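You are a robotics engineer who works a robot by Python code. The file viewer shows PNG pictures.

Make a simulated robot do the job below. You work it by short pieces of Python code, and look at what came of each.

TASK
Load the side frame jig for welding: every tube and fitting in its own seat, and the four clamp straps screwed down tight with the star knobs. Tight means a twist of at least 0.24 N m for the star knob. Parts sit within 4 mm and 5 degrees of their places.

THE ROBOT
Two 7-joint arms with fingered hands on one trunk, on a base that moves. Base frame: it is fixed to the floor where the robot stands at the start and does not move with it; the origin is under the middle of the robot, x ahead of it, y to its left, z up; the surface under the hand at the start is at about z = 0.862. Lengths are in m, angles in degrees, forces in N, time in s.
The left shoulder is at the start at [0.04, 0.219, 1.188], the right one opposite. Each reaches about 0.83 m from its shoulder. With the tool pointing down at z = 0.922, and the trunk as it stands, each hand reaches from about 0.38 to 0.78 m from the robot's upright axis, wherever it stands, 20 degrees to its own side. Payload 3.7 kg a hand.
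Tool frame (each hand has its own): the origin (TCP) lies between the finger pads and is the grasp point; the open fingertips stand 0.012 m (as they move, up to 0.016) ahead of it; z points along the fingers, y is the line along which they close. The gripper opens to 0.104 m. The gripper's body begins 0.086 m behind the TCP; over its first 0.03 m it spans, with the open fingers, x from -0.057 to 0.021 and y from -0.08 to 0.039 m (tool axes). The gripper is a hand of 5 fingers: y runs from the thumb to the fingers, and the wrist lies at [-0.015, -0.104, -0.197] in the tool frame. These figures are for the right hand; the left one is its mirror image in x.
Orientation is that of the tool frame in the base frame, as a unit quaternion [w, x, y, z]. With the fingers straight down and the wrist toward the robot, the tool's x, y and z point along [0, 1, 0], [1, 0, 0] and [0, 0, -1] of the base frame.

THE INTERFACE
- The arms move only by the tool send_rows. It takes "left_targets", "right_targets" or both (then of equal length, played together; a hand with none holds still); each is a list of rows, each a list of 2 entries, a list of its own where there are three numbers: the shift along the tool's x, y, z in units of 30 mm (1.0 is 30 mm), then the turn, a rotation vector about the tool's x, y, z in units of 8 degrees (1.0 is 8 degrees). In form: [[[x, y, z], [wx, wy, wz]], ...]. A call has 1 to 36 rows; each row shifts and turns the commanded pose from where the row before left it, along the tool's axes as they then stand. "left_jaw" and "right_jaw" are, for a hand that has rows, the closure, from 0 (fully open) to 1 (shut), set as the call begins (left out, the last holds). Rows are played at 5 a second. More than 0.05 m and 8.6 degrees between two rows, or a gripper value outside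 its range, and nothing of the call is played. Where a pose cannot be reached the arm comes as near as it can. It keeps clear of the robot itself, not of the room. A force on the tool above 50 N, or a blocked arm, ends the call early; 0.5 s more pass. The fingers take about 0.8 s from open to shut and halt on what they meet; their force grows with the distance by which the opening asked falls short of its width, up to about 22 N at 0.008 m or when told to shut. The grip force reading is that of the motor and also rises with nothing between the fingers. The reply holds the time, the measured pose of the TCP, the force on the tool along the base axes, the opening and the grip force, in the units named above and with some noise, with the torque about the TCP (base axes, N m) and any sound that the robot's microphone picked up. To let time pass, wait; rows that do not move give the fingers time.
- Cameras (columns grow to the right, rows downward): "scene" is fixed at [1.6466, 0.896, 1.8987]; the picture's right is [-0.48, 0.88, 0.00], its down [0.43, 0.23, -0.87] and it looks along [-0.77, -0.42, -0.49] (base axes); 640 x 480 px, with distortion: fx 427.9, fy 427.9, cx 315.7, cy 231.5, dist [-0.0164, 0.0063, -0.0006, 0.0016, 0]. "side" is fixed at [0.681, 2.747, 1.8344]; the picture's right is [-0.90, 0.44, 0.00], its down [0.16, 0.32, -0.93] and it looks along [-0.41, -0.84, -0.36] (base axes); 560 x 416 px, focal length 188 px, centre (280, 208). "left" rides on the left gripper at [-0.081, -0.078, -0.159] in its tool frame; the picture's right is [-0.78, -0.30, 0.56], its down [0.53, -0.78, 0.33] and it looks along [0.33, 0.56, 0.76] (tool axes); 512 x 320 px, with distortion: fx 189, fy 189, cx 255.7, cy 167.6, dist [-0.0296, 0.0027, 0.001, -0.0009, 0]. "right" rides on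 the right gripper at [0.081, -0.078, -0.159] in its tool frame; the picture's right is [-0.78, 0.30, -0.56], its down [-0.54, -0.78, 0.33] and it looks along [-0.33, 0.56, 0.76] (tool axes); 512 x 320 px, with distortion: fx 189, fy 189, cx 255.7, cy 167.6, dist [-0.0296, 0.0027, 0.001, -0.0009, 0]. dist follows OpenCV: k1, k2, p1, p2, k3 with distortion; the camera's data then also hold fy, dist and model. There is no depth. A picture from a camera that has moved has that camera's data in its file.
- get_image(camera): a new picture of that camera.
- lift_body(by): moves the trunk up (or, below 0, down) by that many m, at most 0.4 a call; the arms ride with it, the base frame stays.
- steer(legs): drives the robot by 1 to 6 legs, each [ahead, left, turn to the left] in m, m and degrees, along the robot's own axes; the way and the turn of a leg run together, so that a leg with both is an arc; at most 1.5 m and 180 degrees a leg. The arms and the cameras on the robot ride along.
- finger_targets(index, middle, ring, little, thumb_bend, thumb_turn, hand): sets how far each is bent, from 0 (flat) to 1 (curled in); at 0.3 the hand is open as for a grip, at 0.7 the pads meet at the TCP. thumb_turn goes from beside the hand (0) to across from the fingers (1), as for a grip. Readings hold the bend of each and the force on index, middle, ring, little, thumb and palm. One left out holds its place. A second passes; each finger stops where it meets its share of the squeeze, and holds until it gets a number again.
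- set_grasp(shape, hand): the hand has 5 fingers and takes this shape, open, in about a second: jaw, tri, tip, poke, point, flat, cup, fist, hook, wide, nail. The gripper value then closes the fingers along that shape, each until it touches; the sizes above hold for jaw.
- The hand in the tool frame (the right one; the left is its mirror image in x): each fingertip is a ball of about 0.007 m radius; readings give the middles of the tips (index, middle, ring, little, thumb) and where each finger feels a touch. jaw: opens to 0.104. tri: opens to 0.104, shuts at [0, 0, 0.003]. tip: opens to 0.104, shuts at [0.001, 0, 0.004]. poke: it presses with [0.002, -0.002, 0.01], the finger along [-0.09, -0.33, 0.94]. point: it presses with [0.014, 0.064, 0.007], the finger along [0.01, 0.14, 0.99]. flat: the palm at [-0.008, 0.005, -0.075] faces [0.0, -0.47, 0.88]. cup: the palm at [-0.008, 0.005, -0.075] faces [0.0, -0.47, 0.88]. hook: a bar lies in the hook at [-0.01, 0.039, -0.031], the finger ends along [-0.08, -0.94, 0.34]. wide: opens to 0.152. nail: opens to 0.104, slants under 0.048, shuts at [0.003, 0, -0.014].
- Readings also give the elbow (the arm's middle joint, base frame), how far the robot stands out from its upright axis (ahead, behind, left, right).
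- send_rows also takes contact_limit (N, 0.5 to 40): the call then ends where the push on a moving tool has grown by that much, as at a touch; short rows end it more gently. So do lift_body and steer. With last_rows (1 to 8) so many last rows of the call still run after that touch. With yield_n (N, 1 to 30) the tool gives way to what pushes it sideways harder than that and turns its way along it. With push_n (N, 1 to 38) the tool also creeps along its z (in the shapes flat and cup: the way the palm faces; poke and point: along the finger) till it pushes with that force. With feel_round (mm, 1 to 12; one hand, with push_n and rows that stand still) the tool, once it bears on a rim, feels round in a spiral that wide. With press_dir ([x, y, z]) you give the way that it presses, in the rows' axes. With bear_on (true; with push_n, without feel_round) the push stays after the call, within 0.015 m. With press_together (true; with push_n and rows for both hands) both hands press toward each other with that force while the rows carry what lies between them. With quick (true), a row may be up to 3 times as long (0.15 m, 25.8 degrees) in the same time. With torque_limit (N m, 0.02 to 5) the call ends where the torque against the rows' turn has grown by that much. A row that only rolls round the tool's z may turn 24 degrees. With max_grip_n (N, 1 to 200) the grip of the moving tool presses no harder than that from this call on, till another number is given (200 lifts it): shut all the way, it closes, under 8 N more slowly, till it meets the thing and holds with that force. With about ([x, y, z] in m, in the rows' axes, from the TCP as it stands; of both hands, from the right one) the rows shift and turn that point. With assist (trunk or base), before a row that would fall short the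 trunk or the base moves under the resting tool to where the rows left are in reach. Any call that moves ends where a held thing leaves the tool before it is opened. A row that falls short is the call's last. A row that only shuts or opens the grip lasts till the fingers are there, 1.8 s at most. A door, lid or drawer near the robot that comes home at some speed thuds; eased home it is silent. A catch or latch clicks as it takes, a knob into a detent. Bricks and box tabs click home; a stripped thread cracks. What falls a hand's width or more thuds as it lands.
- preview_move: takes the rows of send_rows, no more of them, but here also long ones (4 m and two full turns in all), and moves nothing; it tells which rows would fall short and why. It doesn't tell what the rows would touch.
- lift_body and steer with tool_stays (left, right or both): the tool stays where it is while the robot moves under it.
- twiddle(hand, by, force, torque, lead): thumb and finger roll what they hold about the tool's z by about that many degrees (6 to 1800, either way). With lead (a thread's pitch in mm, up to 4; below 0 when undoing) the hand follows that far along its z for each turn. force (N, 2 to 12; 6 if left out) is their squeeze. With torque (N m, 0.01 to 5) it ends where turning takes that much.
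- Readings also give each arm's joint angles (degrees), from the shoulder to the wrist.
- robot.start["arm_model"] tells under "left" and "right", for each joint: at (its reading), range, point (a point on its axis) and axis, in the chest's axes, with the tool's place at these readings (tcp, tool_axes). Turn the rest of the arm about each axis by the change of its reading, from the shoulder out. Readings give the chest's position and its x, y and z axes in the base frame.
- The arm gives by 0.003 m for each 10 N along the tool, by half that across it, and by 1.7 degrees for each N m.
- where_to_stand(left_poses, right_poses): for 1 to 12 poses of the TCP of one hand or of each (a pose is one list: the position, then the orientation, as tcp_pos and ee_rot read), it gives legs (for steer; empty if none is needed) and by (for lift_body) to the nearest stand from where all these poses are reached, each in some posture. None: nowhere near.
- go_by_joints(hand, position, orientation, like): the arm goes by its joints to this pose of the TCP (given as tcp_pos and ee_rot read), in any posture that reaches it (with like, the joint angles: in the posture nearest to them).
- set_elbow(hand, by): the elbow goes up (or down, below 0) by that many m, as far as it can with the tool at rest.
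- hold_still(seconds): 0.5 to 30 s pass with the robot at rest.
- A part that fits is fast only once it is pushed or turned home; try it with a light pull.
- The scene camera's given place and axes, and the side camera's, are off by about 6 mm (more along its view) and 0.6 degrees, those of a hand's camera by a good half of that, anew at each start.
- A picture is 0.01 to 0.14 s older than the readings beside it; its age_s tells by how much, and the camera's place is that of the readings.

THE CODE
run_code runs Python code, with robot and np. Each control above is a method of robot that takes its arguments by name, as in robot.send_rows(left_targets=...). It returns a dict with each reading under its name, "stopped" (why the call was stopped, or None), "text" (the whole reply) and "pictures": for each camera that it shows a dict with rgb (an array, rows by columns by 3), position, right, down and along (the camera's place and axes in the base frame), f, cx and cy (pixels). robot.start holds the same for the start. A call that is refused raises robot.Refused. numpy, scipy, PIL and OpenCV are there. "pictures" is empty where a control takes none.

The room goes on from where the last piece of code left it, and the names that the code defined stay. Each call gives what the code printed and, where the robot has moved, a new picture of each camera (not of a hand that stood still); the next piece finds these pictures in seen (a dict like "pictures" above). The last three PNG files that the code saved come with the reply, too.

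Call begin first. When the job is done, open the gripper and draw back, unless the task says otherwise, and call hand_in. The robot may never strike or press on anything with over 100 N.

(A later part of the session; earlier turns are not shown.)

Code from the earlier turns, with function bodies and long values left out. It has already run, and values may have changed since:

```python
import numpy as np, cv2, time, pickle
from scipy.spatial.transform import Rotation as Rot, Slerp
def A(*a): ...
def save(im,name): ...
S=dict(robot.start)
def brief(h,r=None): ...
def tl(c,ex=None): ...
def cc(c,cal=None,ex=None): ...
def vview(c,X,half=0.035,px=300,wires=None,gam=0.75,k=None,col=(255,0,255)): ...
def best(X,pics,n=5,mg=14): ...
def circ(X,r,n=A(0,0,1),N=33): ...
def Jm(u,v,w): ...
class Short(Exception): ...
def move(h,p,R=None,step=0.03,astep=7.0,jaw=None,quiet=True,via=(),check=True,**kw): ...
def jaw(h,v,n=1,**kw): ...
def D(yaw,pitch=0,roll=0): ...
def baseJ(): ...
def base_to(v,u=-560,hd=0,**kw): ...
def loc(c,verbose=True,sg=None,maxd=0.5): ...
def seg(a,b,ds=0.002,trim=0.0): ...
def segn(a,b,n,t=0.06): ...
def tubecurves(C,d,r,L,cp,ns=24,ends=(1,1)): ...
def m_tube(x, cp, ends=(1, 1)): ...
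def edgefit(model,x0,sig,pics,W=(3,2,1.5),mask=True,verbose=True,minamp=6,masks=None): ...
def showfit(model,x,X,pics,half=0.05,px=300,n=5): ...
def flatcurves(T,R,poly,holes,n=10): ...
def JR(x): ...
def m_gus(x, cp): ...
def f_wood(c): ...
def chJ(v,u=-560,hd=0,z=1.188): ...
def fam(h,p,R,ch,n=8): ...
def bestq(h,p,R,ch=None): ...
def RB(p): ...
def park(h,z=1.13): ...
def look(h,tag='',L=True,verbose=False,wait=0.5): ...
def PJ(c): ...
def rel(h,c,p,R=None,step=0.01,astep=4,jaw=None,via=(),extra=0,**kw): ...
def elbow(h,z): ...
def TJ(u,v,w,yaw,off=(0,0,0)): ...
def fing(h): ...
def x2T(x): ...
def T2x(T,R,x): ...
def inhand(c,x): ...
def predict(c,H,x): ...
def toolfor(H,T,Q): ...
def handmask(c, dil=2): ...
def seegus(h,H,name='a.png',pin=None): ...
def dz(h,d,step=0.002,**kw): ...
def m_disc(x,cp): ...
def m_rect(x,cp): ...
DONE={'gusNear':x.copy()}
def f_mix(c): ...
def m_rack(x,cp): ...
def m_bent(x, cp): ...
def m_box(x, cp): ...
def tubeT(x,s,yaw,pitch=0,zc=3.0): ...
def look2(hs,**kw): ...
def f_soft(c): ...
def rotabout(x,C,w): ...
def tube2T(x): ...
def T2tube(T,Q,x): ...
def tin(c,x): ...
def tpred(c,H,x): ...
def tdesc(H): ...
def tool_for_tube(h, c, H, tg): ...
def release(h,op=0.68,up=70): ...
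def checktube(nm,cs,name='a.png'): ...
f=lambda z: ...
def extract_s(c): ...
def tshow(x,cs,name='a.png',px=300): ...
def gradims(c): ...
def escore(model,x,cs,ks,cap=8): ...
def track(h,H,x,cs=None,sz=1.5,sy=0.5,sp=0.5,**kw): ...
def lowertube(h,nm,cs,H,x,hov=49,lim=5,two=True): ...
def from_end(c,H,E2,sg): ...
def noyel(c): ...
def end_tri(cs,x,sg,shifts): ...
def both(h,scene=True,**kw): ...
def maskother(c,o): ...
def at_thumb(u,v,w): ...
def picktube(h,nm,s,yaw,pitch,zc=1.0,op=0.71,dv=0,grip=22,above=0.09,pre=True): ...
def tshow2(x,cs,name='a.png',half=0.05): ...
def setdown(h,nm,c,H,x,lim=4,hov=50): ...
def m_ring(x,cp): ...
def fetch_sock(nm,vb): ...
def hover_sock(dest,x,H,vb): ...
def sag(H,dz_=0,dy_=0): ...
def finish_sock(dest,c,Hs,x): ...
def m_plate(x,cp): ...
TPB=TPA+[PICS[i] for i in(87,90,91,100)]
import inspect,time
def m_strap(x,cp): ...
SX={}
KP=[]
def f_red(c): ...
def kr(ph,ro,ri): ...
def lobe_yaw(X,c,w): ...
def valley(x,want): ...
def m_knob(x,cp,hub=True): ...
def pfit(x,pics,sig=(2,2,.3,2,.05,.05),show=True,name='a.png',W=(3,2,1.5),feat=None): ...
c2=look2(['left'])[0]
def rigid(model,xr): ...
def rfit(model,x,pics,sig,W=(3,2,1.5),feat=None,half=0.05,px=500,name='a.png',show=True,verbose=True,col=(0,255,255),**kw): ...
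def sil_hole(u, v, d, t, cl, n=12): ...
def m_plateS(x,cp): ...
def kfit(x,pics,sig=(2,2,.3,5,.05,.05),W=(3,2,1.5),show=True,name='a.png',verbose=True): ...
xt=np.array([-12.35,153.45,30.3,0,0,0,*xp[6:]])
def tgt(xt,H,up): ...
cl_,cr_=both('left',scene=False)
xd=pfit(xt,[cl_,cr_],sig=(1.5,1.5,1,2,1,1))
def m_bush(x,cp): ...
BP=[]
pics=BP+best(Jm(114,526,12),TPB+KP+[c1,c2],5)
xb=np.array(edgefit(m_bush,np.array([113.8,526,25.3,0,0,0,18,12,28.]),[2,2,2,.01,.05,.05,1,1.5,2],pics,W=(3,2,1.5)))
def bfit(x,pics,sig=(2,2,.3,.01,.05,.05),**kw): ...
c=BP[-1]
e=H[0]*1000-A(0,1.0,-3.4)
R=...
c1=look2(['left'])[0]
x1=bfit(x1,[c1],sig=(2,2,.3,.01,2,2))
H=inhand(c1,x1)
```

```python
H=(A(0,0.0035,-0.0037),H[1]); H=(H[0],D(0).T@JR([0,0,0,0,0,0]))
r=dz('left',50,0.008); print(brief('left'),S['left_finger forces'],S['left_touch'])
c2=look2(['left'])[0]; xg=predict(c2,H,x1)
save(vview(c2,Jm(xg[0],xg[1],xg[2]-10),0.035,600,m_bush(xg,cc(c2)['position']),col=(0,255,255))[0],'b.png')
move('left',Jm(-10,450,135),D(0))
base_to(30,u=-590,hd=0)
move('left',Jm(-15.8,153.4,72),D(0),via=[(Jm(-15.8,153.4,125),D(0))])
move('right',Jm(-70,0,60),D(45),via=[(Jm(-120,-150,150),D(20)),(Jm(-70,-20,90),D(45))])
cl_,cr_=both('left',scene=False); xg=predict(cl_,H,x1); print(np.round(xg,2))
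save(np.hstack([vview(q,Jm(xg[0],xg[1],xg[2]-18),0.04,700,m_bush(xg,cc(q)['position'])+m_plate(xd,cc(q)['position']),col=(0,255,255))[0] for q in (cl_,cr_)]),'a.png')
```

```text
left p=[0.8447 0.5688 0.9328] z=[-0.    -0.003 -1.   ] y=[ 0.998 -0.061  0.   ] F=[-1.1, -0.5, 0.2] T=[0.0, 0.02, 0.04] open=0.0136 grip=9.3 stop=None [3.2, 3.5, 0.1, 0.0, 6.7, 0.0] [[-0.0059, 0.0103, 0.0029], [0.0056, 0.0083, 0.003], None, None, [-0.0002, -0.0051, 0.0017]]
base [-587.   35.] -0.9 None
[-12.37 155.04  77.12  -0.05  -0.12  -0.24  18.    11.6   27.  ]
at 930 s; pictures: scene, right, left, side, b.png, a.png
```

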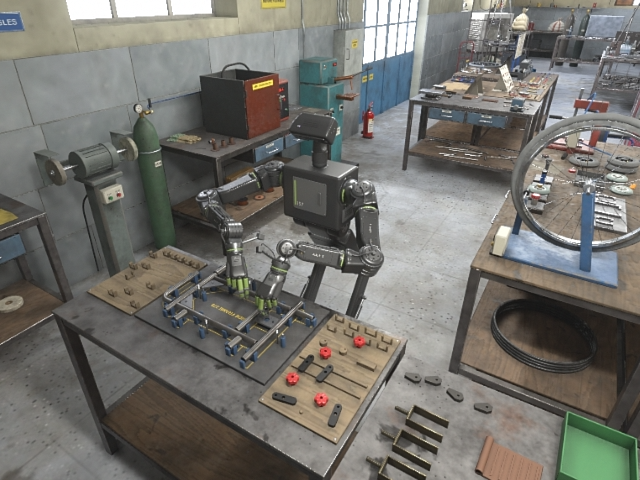

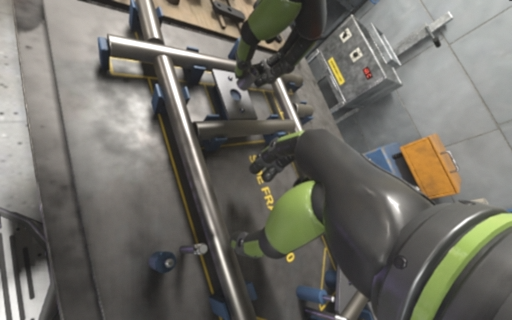

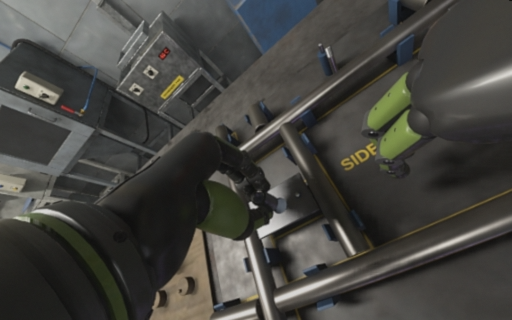

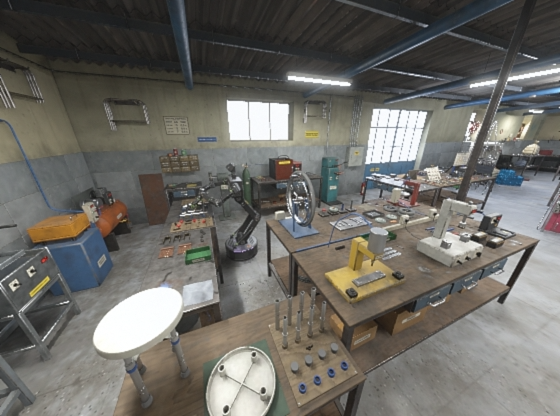

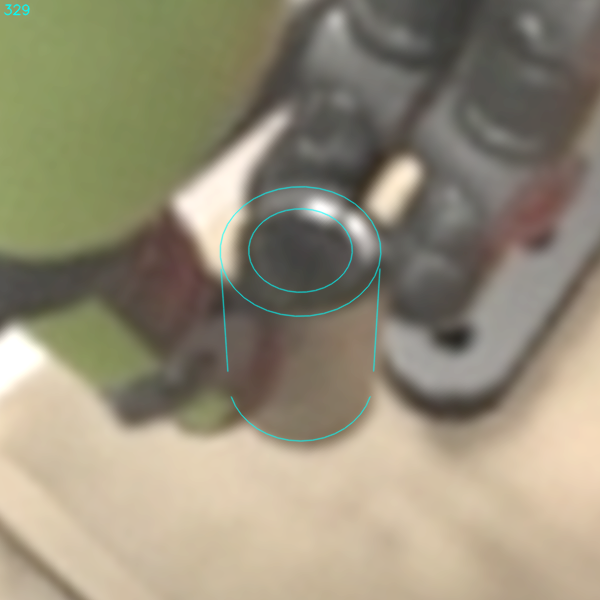

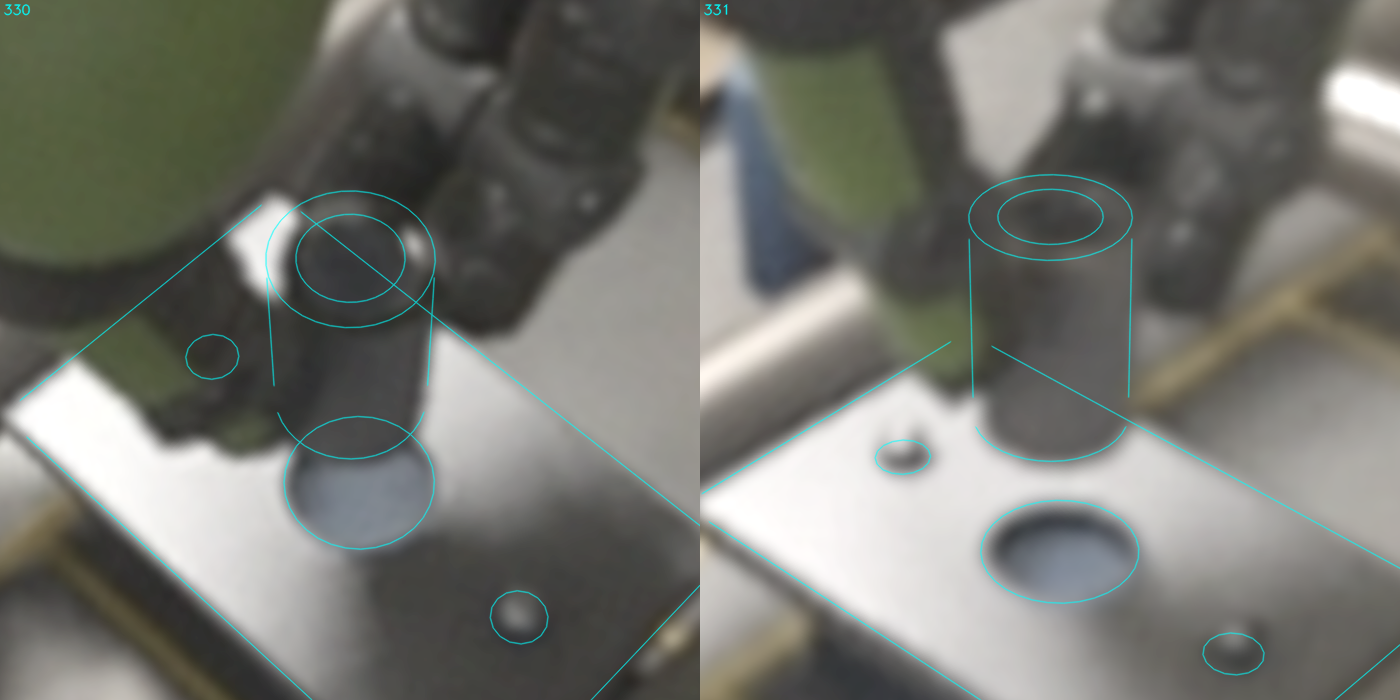

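```python
H=(H[0]+A(0,0.0003,0.0002),H[1])
xt=np.array([-12.35,153.5,51.3,0,0,0,18,11.6,27.])
def servo(h,H,xt,up,tol=0.5,n=4,c=None,step=0.005):
    for i in range(n):
        if c is None: c=look2([h])[0]
        xg=predict(c,H,xt); e=xg[:3]-xt[:3]-A(0,0,up); print(c['nl'],np.round(xg[:6],2))
        if np.hypot(*e[:2])<tol and abs(e[2])<1.2 and abs((xg[3]-xt[3]+180)%360-180)<0.7: return c
        p,R=tgt(xt,H,up); r=rel(h,c,p,R,step=step,contact_limit=3); c=None
        if r['stopped']: break
    c=look2([h])[0]; print(c['nl'],np.round(predict(c,H,xt)[:6],2)); return c
c=servo('left',H,xt,8.5,tol=0.4,c=cl_)
cr_=look2(['right'])[0]; xg=predict(c,H,xt)
save(np.hstack([vview(q,Jm(xg[0],xg[1],xg[2]-22),0.03,600,m_bush(xg,cc(q)['position'])[2:]+m_plate(xd,cc(q)['position']),col=(0,255,255))[0] for q in (c,cr_)]),'b.png')
p,R=tgt(xt,H,-2.5); r=rel('left',c,p,R,step=0.0015,contact_limit=2.5)
cl_,cr_=both('left',scene=False); xg=predict(cl_,H,xt); print(np.round(xg,2),brief('left'))
save(np.hstack([vview(q,Jm(xg[0],xg[1],xg[2]-18),0.04,600,m_bush(xg,cc(q)['position'])+m_plate(xd,cc(q)['position']),col=(0,255,255))[0] for q in (cl_,cr_)]),'a.png')
```

```text
57 [-12.07 155.04  76.92  -0.05  -0.12  -0.24]
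26 [-13.67 152.72  59.86  -0.15  -0.13  -0.19]
39 [-12.31 153.33  60.06  -0.06   0.24   0.03]
STOP stopped in row 8 (left hand): the force on the tool changed by as much as was asked; the commanded pose now lies on the row's line, as far along as the tool got
[-11.48 153.19  52.14   0.29   0.24  -0.01  18.    11.6   27.  ] left p=[0.6958 0.2038 0.911 ] z=[ 0.006 -0.    -1.   ] y=[ 0.999 -0.054  0.006] F=[0.2, 0.4, 1.3] T=[-0.01, -0.03, 0.01] open=0.0135 grip=7.9 stop=None
at 937 s; pictures: scene, left, side, b.png, a.png
```

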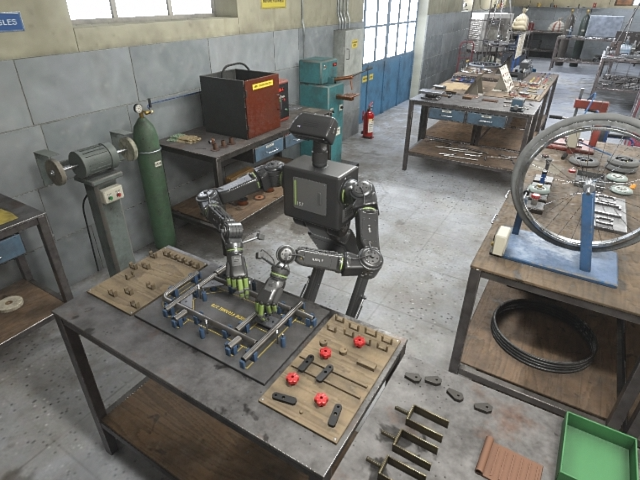

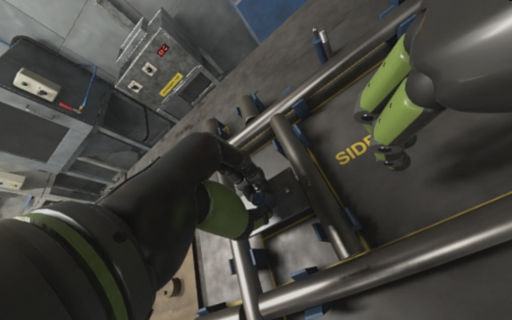

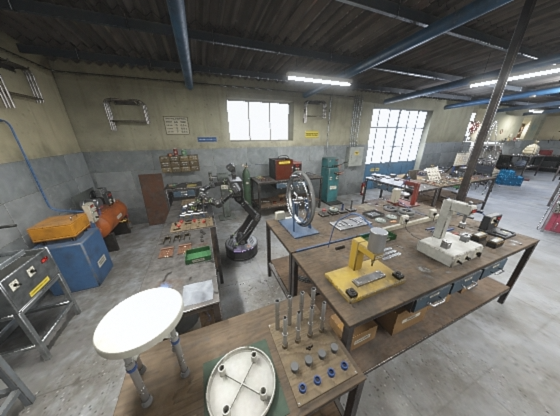

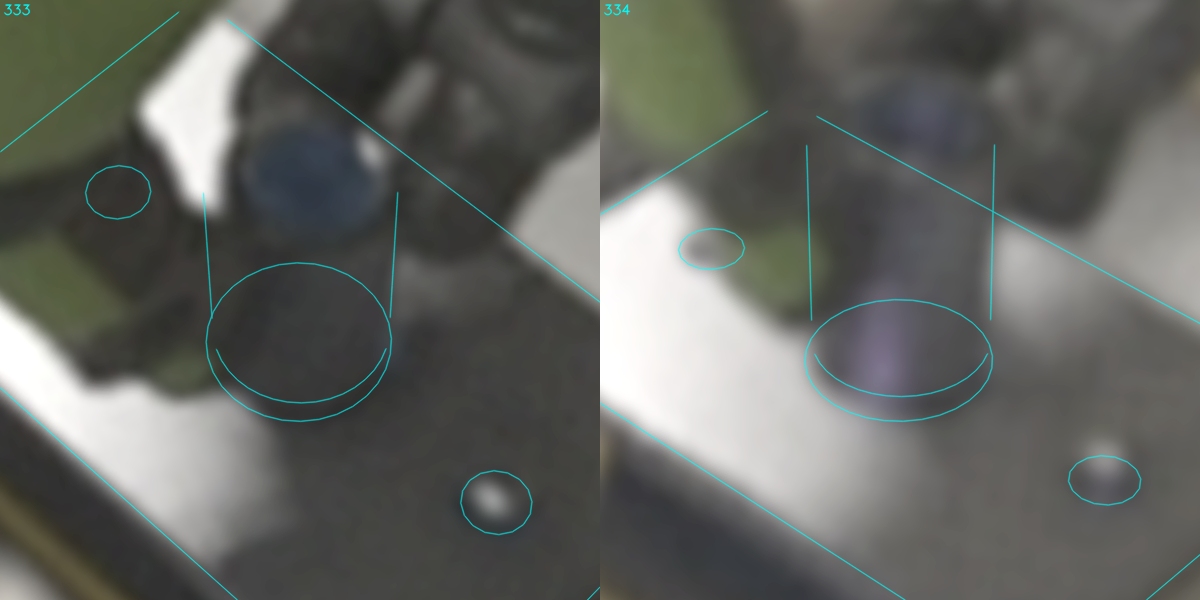

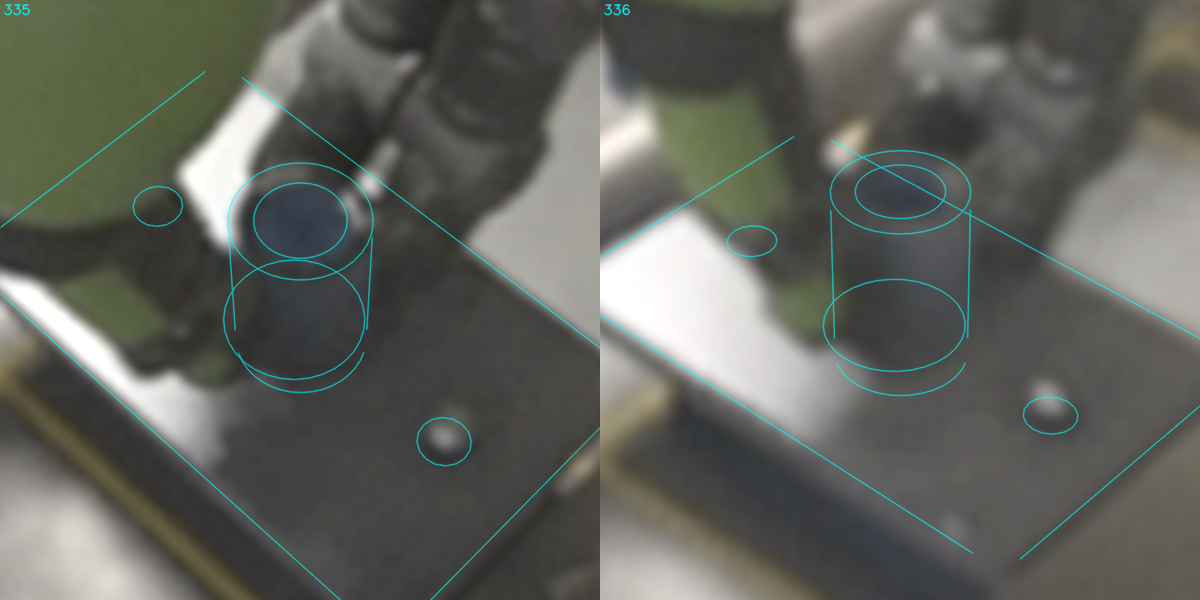

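```python
jaw('left',1-20/104,3); release('left',1-32/104,55)
cl_,cr_=both('left',scene=False)
xdb=bfit(xt,[cl_,cr_],sig=(1.5,1.5,2,.01,3,3),W=(2.5,1.5),px=600); DONE['bush']=xdb
```

```text
fit [-12.31 152.64  51.84   0.    -1.65  -0.56] n 163 med 0.50
at 943 s; pictures: scene, left, side, a.png
```

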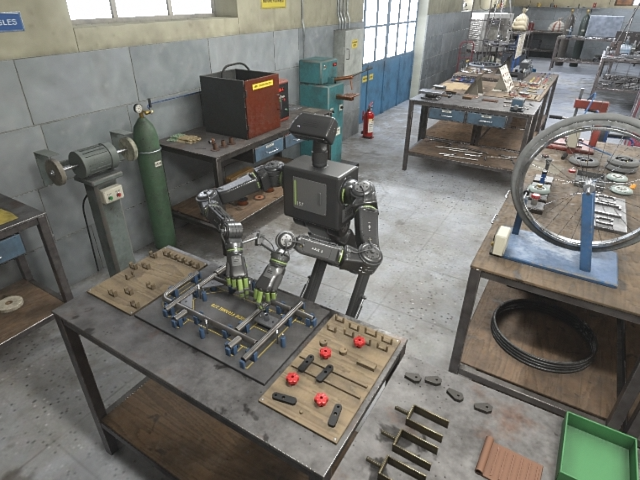

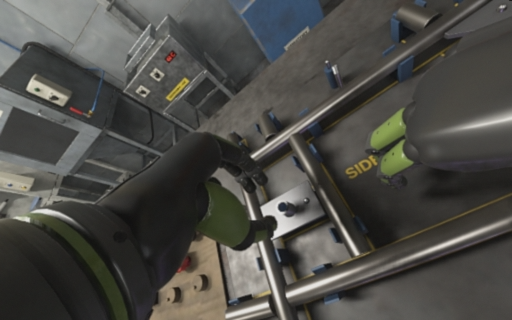

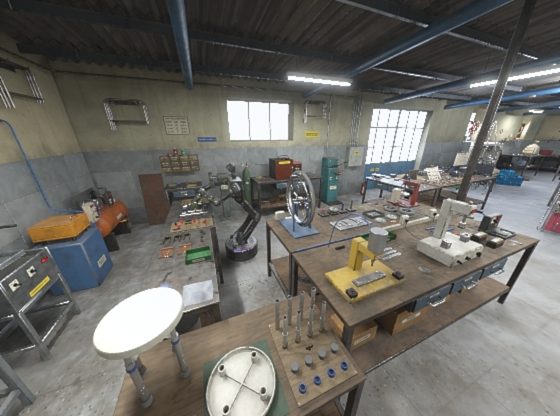

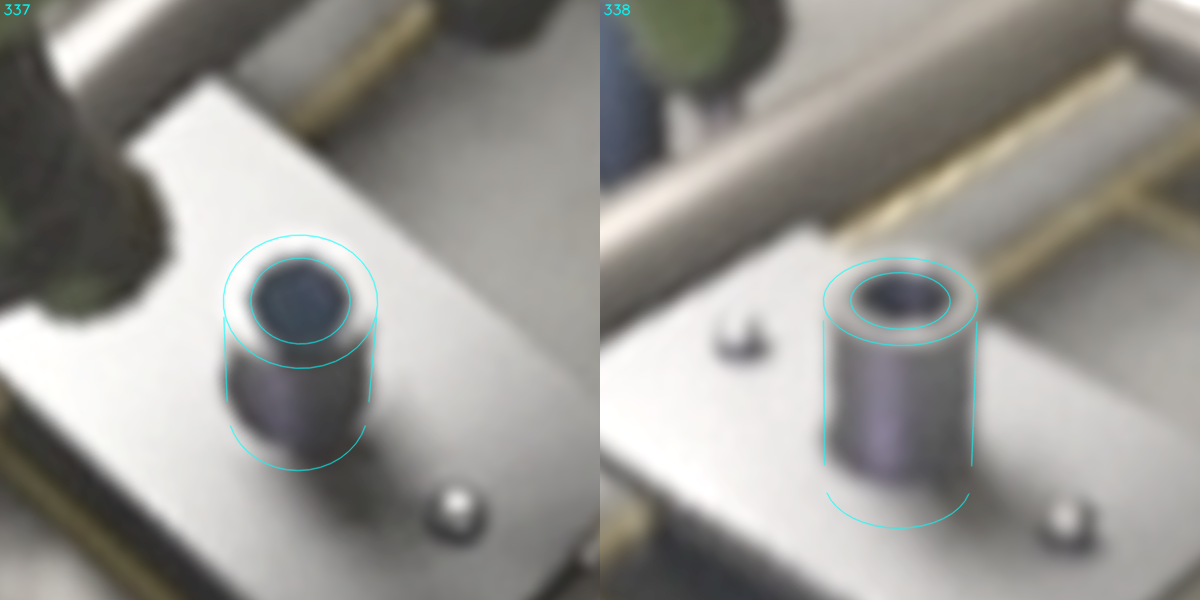

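```python
park('right'); move('left',Jm(-15,153,140),D(0))
CL={1:dict(pin=(-154.6,-19.4),stud=(-130.6,-19.4),hd=0),2:dict(pin=(37.8,257.7),stud=(37.7,233.8),hd=-90),3:dict(pin=(150.1,0.6),stud=(126.0,0.8),hd=180),4:dict(pin=(-2.5,-137.6),stud=(-2.6,-161.5),hd=-90)}
def stands(h,p,y,vs,hds,u=-570,top=4):
    out=[]
    for hd in hds:
        for v in vs:
            q=bestq(h,Jm(*p),D(y),chJ(v,u,hd))
            if q and q[0] is not None: out.append((q[0],v,hd,q[1]))
    out.sort(key=lambda a:-a[0]); return out[:top]
t0=time.time()
for nm,h,p,y,vs,hds in [('A','left',(68,370,14),90,(0,100,200),(0,15,30)),('B','left',(72,440,14),85,(50,150,250),(0,15,30)),('A','right',(68,370,14),90,(350,450),(0,15,30)),('D','left',(181,537,9),100,(150,250,350),(0,15,30)),('D','left',(181,537,9),-80,(350,420,470),(0,-15,-30)),('C','left',(213,382,9),13,(100,200,300),(0,-15))]:
    print(nm,h,y,stands(h,p,y,vs,hds,top=3))
print(time.time()-t0)
```

```text
A left 90 [(32, 0, 0, [86, 20, -115, 35, 74, -83, 111]), (28, 100, 0, [87, 9, -119, 34, 80, -87, 118]), (-8, 200, 0, [80, -11, -108, 8, 70, -91, 112])]
B left 85 [(35, 50, 0, [85, 23, -112, 37, 70, -80, 106]), (30, 150, 0, [87, 14, -117, 39, 75, -85, 115]), (23, 250, 0, [82, 0, -105, 28, 66, -92, 116])]
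A right 90 [(56, 350, 30, [67, 52, -74, 69, 108, -59, -55]), (52, 450, 30, [60, 63, -66, 71, 112, -63, -65]), (49, 450, 15, [74, 37, -81, 51, 115, -66, -71])]
D left 100 []
D left -80 []
C left 13 [(33, 200, -15, [79, 29, -94, 35, 65, -48, 47]), (30, 100, -15, [69, 35, -60, 32, 50, -51, 28]), (20, 300, -15, [74, 12, -63, 22, 37, -55, 45])]
42.78353929519653
at 947 s; pictures: scene, right, left, side
```

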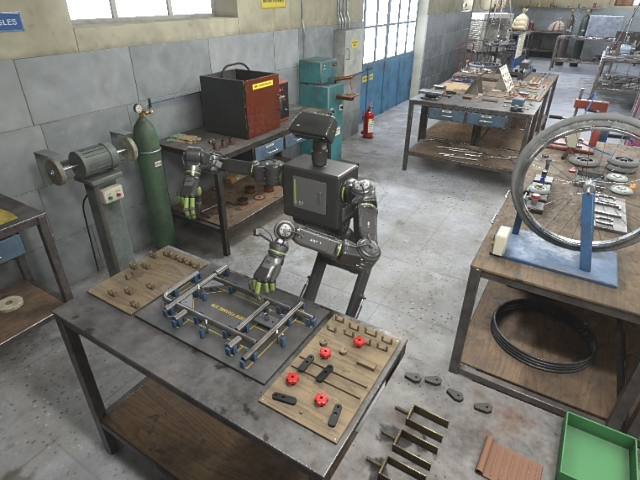

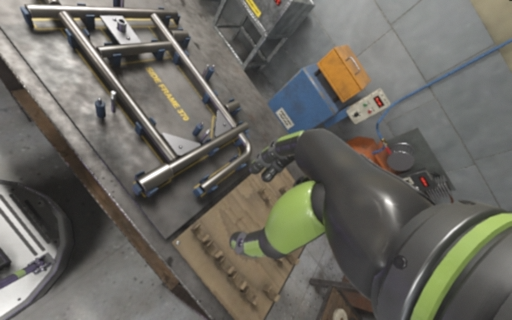

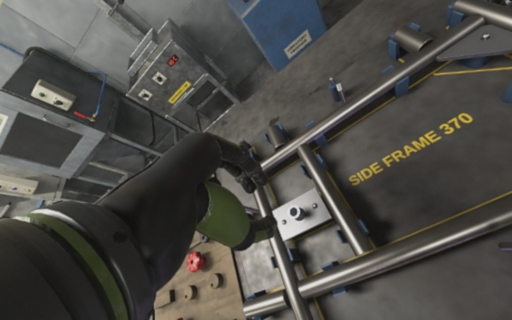

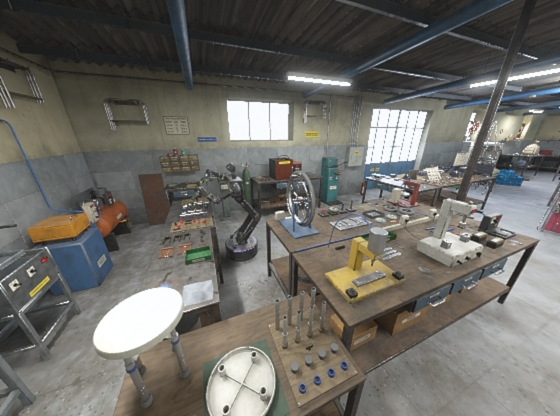

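```python
SS=[38.9,21.8,24.2,5.0,8.7,6.9,24.0,8.0]
for k in SX: SX[k][6:]=SS; SX[k][4:6]=0
def sfit(x,pics,sig=(2,2,.3,2,.05,.05),**kw):
    kw.setdefault('half',0.055); return rfit(m_strap,x,pics,sig,**kw)
base_to(20,u=-572,hd=0)
x=SX['A']
move('left',Jm(x[0]+1,x[1],60),D(x[3]+90),jaw=1-40/104,via=[(Jm(20,280,140),D(45)),(Jm(x[0],x[1],110),D(85))])
c=look2(['left'])[0]; print(c['nl'],PJ(c),S['left_joint angles'])
x1=sfit(x,[c])
```

```text
base [-573.   19.] -0.9 None
0 [ 67.9205 372.0725  60.3899  -0.2142   0.4195  89.7778] [71.8, 20.3, -53.7, 41.1, 20.2, -102.5, 98.5]
fit [ 68.18 371.42  14.7    0.36  -0.    -0.  ] n 81 med 0.24
at 953 s; pictures: scene, right, left, side, a.png
```

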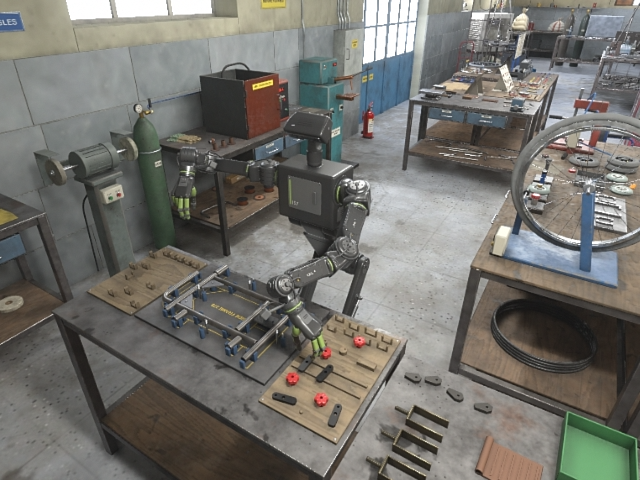

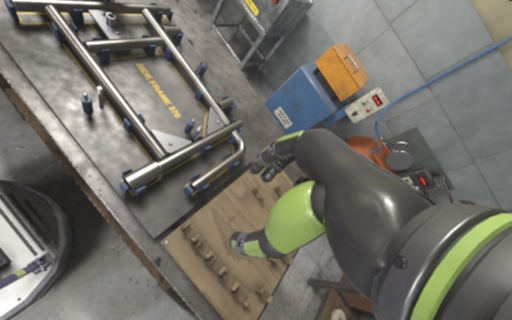

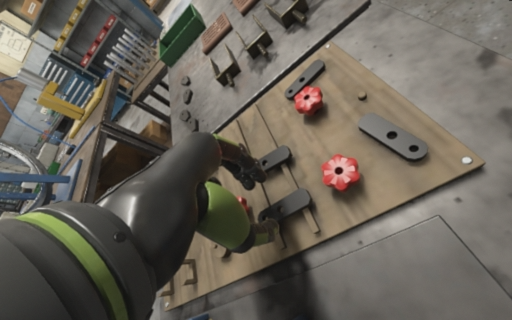

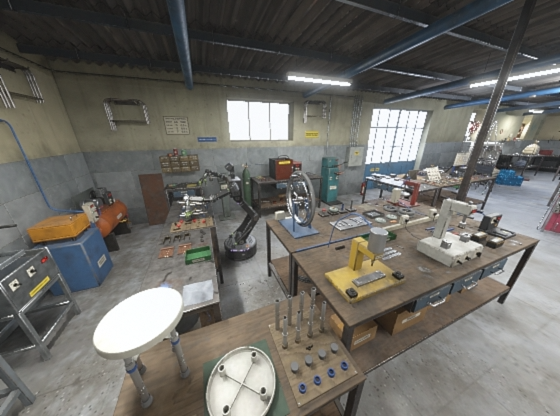

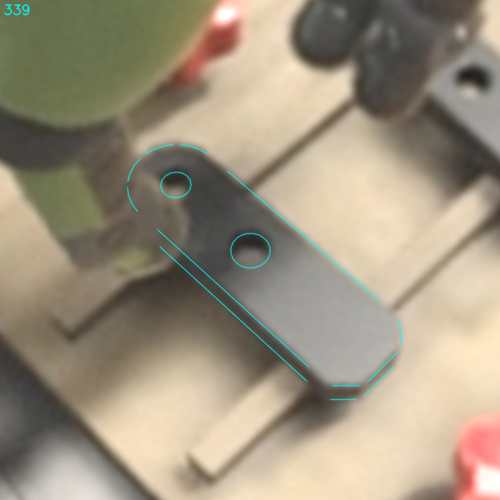

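```python
elbow('left',1.15); print(S['left_joint angles'])
def grab(h,fit,x,off,yawoff,ops,want=8,maxg=12,tol=0.6):
    # off: wanted position of the part's origin in the tool frame (mm)
    c=look2([h])[0]; x1=fit(x,[c],show=False); R=D(x1[3]+yawoff)
    r=rel(h,c,Jm(*x1[:3])-R@A(*off)/1000,R,step=0.008,contact_limit=3)
    for i in range(2):
        c1=look2([h])[0]; x1=fit(x1,[c1],name='b.png'); H=inhand(c1,x1); e=H[0]*1000-A(*off); print('err',np.round(e,1),np.round(PJ(c1),1))
        if np.abs(e).max()<tol or i: break
        P,R=tl(c1); r=rel(h,c1,P+R@e/1000,R,step=0.002,contact_limit=3)
    if np.abs(e).max()>2: raise Short('not aligned')
    for op in ops:
        jaw(h,1-op/104,3,max_grip_n=maxg); print(op,S[h+'_opening'],S[h+'_finger forces'])
        if S[h+'_finger forces'][4]>want: break
    print(S[h+'_touch'])
    c1=look2([h])[0]; x1=fit(x1,[c1]); H=inhand(c1,x1); print(np.round(H[0]*1000,2),np.round(PJ(c1),1))
    return c1,x1,H
c1,x1,H=grab('left',sfit,x1,(-4,0.3,0.2),90,(28,23,19.5,16,12.5,9),want=10,maxg=13)
```

```text
elbow [0.4842, 0.4014, 1.1441] [80.4, 23.4, -81.9, 40.7, 46.0, -97.2, 106.7]
[80.4, 23.4, -81.9, 40.7, 46.0, -97.2, 106.7]
fit [ 67.89 371.24  14.72   0.35   0.    -0.  ] n 78 med 0.25
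fit [ 68.07 370.31  14.81  -0.04   0.    -0.  ] n 75 med 0.29
err [ 0.5 -0.7 -1.2] [ 64.5 370.7  13.8  -0.   -0.2  90.3]
fit [ 68.74 370.47  14.95   0.05   0.    -0.  ] n 80 med 0.31
err [-0.2  0.2 -0.1] [ 64.5 369.9  15.   -0.1  -0.2  90.3]
28 0.0293 [0.1, 0.1, 0.0, 0.0, 0.0, 0.1]
23 0.0214 [1.2, 1.5, 0.0, 0.1, 1.6, 0.0]
19.5 0.0214 [2.0, 1.4, 0.0, 0.1, 3.1, 0.0]
16 0.0196 [4.9, 3.8, 0.1, 0.0, 8.6, 0.0]
12.5 0.0187 [6.5, 5.9, 0.0, 0.1, 11.3, 0.1]
[[-0.0095, 0.0108, 0.0035], [0.0105, 0.0122, 0.0045], None, None, [-0.0004, -0.0097, 0.003]]
fit [ 69.09 370.8   15.05  -2.27   0.    -0.  ] n 50 med 0.22
[-4.34  0.91 -0.03] [ 64.7 369.9  15.   -0.1  -0.2  90.3]
at 965 s; pictures: scene, left, side, b.png, a.png
```

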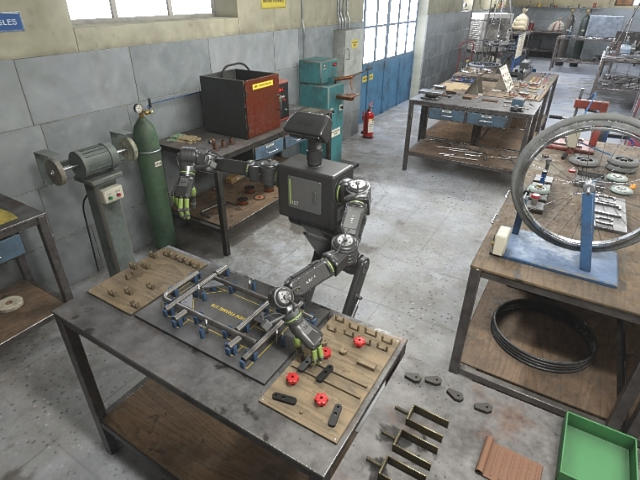

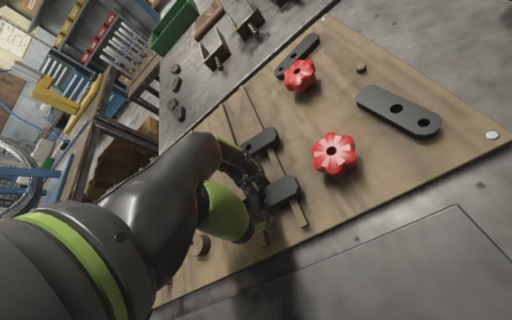

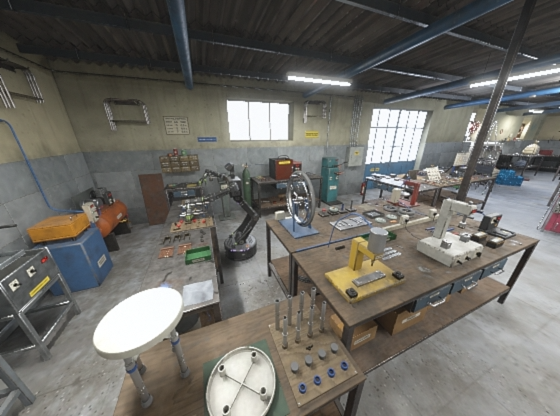

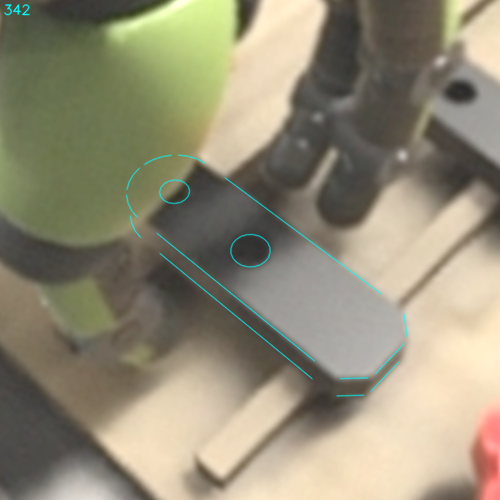

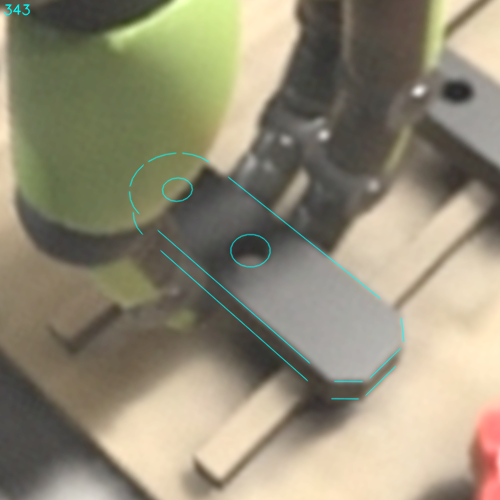

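```python
r=dz('left',60,0.008); print(brief('left'),S['left_finger forces'])
c2=look2(['left'])[0]; x2=sfit(predict(c2,H,x1),[c2],sig=(1,1,.4,2,1,1),name='b.png',W=(2,1.5)); H2=inhand(c2,x2); print(np.round(H2[0]*1000,2),np.round(predict(c2,H,x1)[:6],2))
def sx(k,w=46.6): return np.array([*CL[k]['stud'],w,CL[k]['hd'],0,0,*SS])
xt=sx(2); p,R=tgt(xt,H,45)
move('left',p,R,via=[(Jm(60,350,120),D(80)),(Jm(38,240,120),D(5))])
move('right',Jm(-20,70,75),D(45),via=[(Jm(-120,-150,150),D(20)),(Jm(-40,30,120),D(45))])
cl_,cr_=both('left',scene=False); xg=predict(cl_,H,x1); print(cl_['nl'],cr_['nl'],np.round(xg[:6],2))
def clw(k):
    s,p=CL[k]['stud'],CL[k]['pin']
    return [circ(Jm(*s,60.5),0.004),circ(Jm(*p,54),0.001),circ(Jm(*p,38.7),0.008),np.array([Jm(*s,0),Jm(*s,60.5)]),np.array([Jm(*p,38.7),Jm(*p,54)])]
save(np.hstack([vview(q,Jm(xg[0],xg[1],65),0.06,750,m_strap(xg,cc(q)['position'])+clw(2),col=(0,255,255))[0] for q in (cl_,cr_)]),'a.png')
```

```text
left p=[0.7828 0.4171 0.9382] z=[ 0.002  0.002 -1.   ] y=[0.054 0.999 0.002] F=[0.5, -0.2, -1.5] T=[0.02, 0.02, 0.0] open=0.0189 grip=13.2 stop=None [6.1, 5.1, 0.0, 0.0, 11.2, 0.0]
fit [ 66.61 371.05  75.38  -1.62   0.29   0.51] n 58 med 0.39
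[-4.75  0.44  0.05] [ 66.2  371.51  75.47  -2.25  -0.03   0.05]
40 68 [ 40.24 235.21  92.5  -89.98   0.21   0.11]
at 976 s; pictures: scene, right, left, side, b.png, a.png
```

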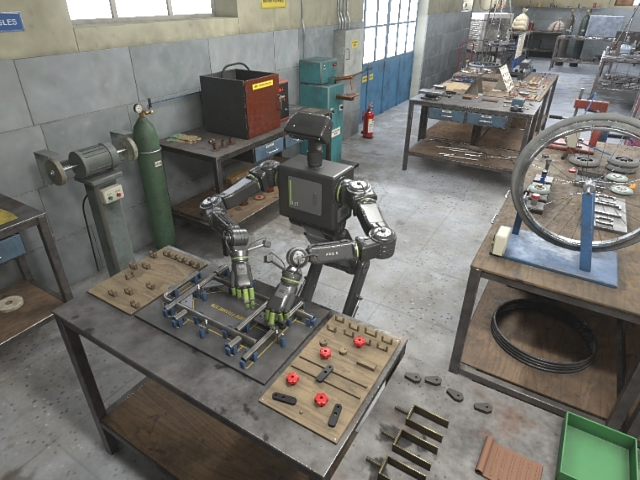

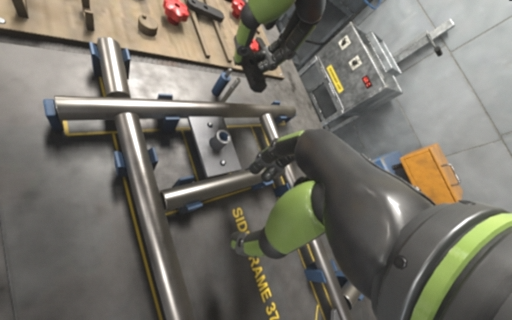

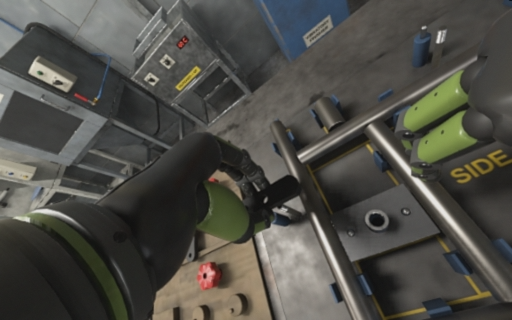

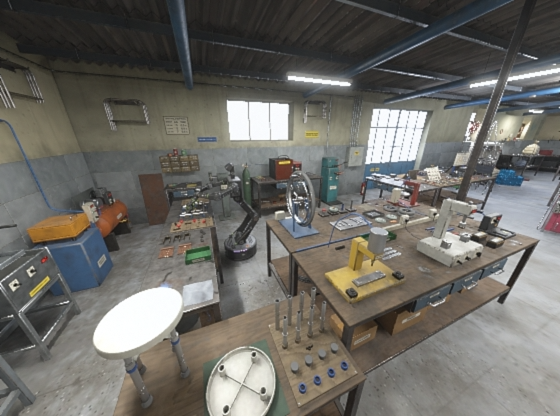

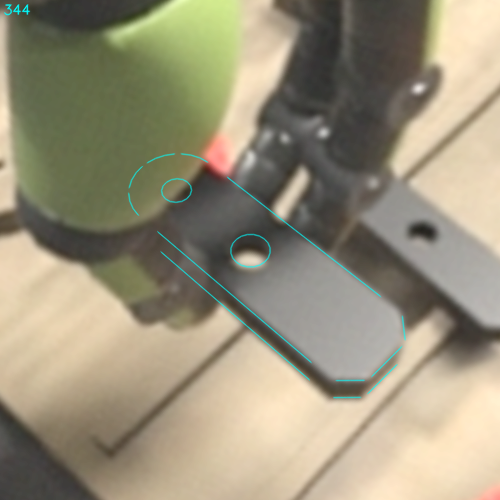

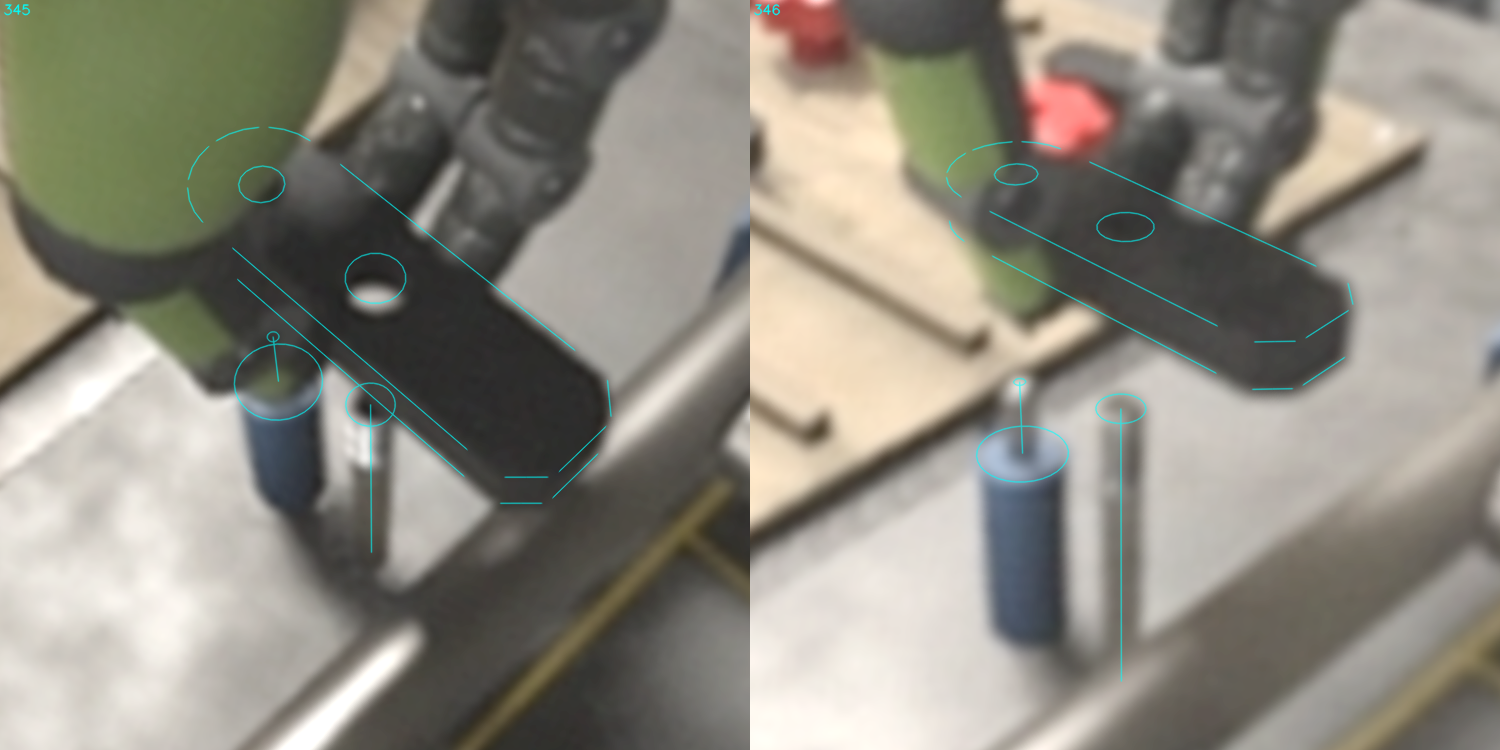

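```python
def Havg(a,b): return ((a[0]+b[0])/2,Rot.from_matrix(np.array([a[1],b[1]])).mean().as_matrix())
H=Havg(H,H2)
def sview(k,H,h='left',w=55,name='a.png'):
    a,b=both(h,scene=False); xg=predict(a,H,sx(k)); print(a['nl'],np.round(xg[:6],2),brief(h))
    save(np.hstack([vview(q,Jm(xg[0],xg[1],w),0.055,700,m_strap(xg,cc(q)['position'])+clw(k),col=(0,255,255))[0] for q in (a,b)]),name); return a,b
c=servo('left',H,xt,24.5,tol=0.4,c=cl_)
p,R=tgt(xt,H,-2); r=rel('left',c,p,R,step=0.0015,contact_limit=3)
cl_,cr_=sview(2,H)
```

```text
40 [ 40.02 234.99  92.45 -89.67   0.37   0.34]
40 [ 38.26 231.72  70.41 -89.65  -0.06  -0.03]
37 [ 37.86 233.21  71.61 -90.15   0.    -0.11]
40 [ 37.41 234.65  70.32 -90.14   0.07  -0.11]
40 [ 37.59 233.55  71.98 -89.85   0.01   0.1 ]
STOP stopped in row 19 (left hand): the force on the tool changed by as much as was asked; the commanded pose now lies on the row's line, as far along as the tool got
32 [ 37.33 234.17  48.23 -89.86   0.02   0.1 ] left p=[0.7504 0.286  0.9109] z=[-0.001 -0.001 -1.   ] y=[ 1.    -0.017 -0.001] F=[-0.2, -1.0, -0.5] T=[-0.01, 0.02, 0.0] open=0.0185 grip=13.0 stop=None
at 986 s; pictures: scene, left, side, a.png
```

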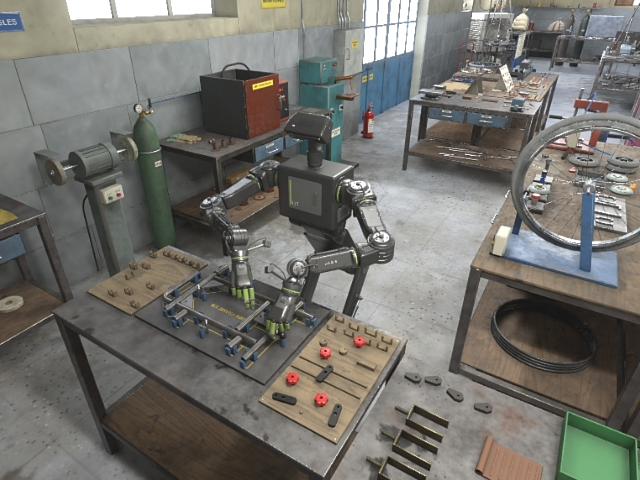

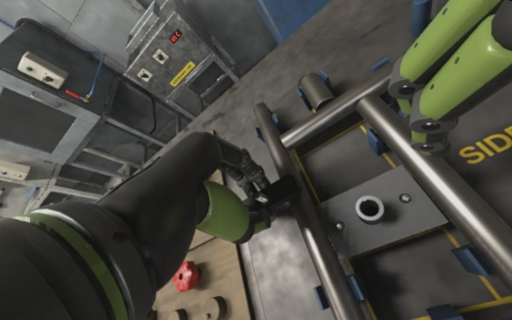

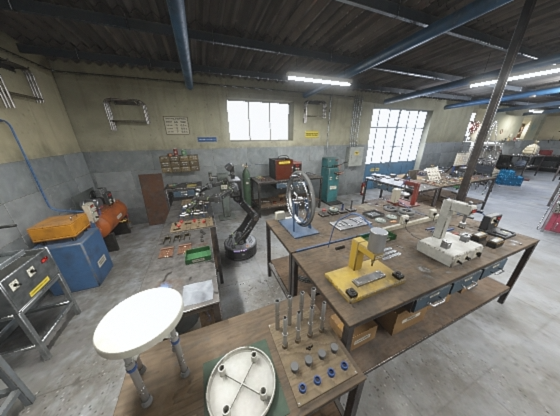

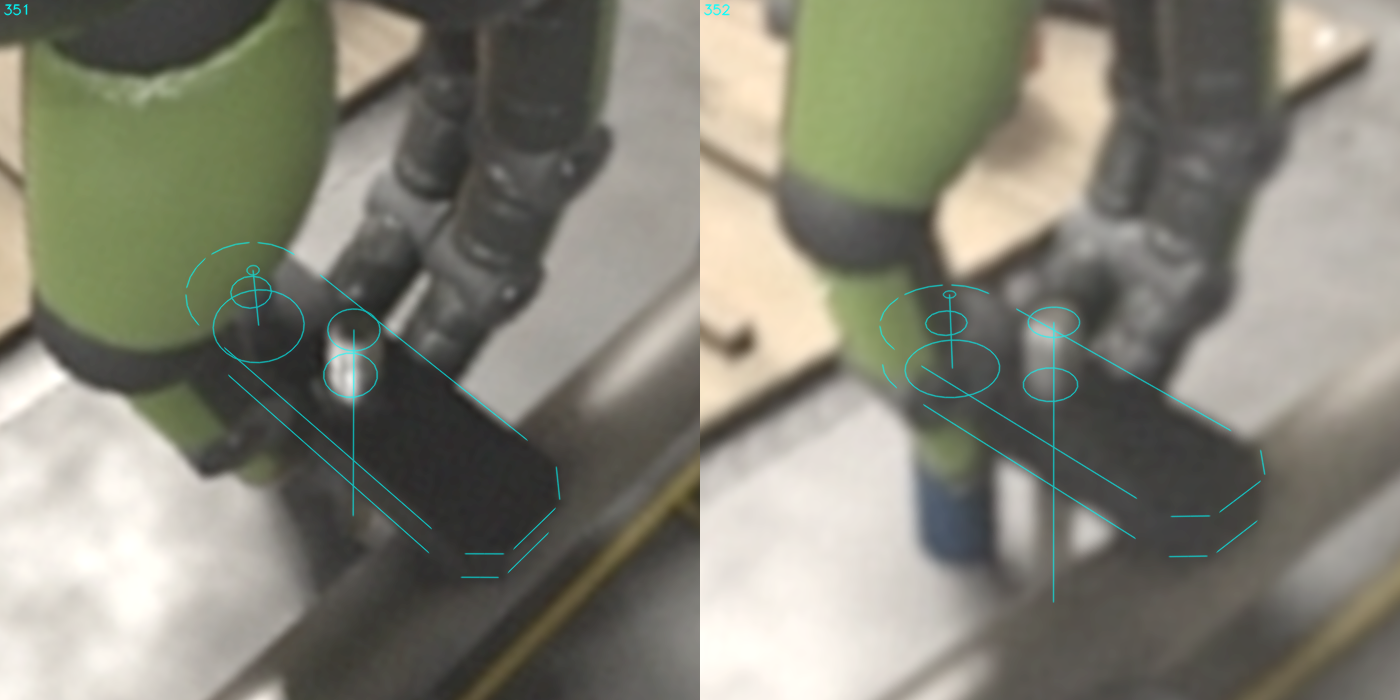

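```python
dz('left',-0.7,0.001)
jaw('left',1-25/104,3); release('left',1-36/104,55)
a,b=both('left',scene=False)
xs2=sfit(sx(2,47),[a,b],sig=(1,1,1.5,2,2,2),W=(2.5,1.5),px=700,feat=f_soft); DONE['strap2']=xs2
```

```text
fit [ 37.02 233.76  48.09 -90.05  -0.02  -1.52] n 182 med 0.50
at 992 s; pictures: scene, left, side, a.png
```

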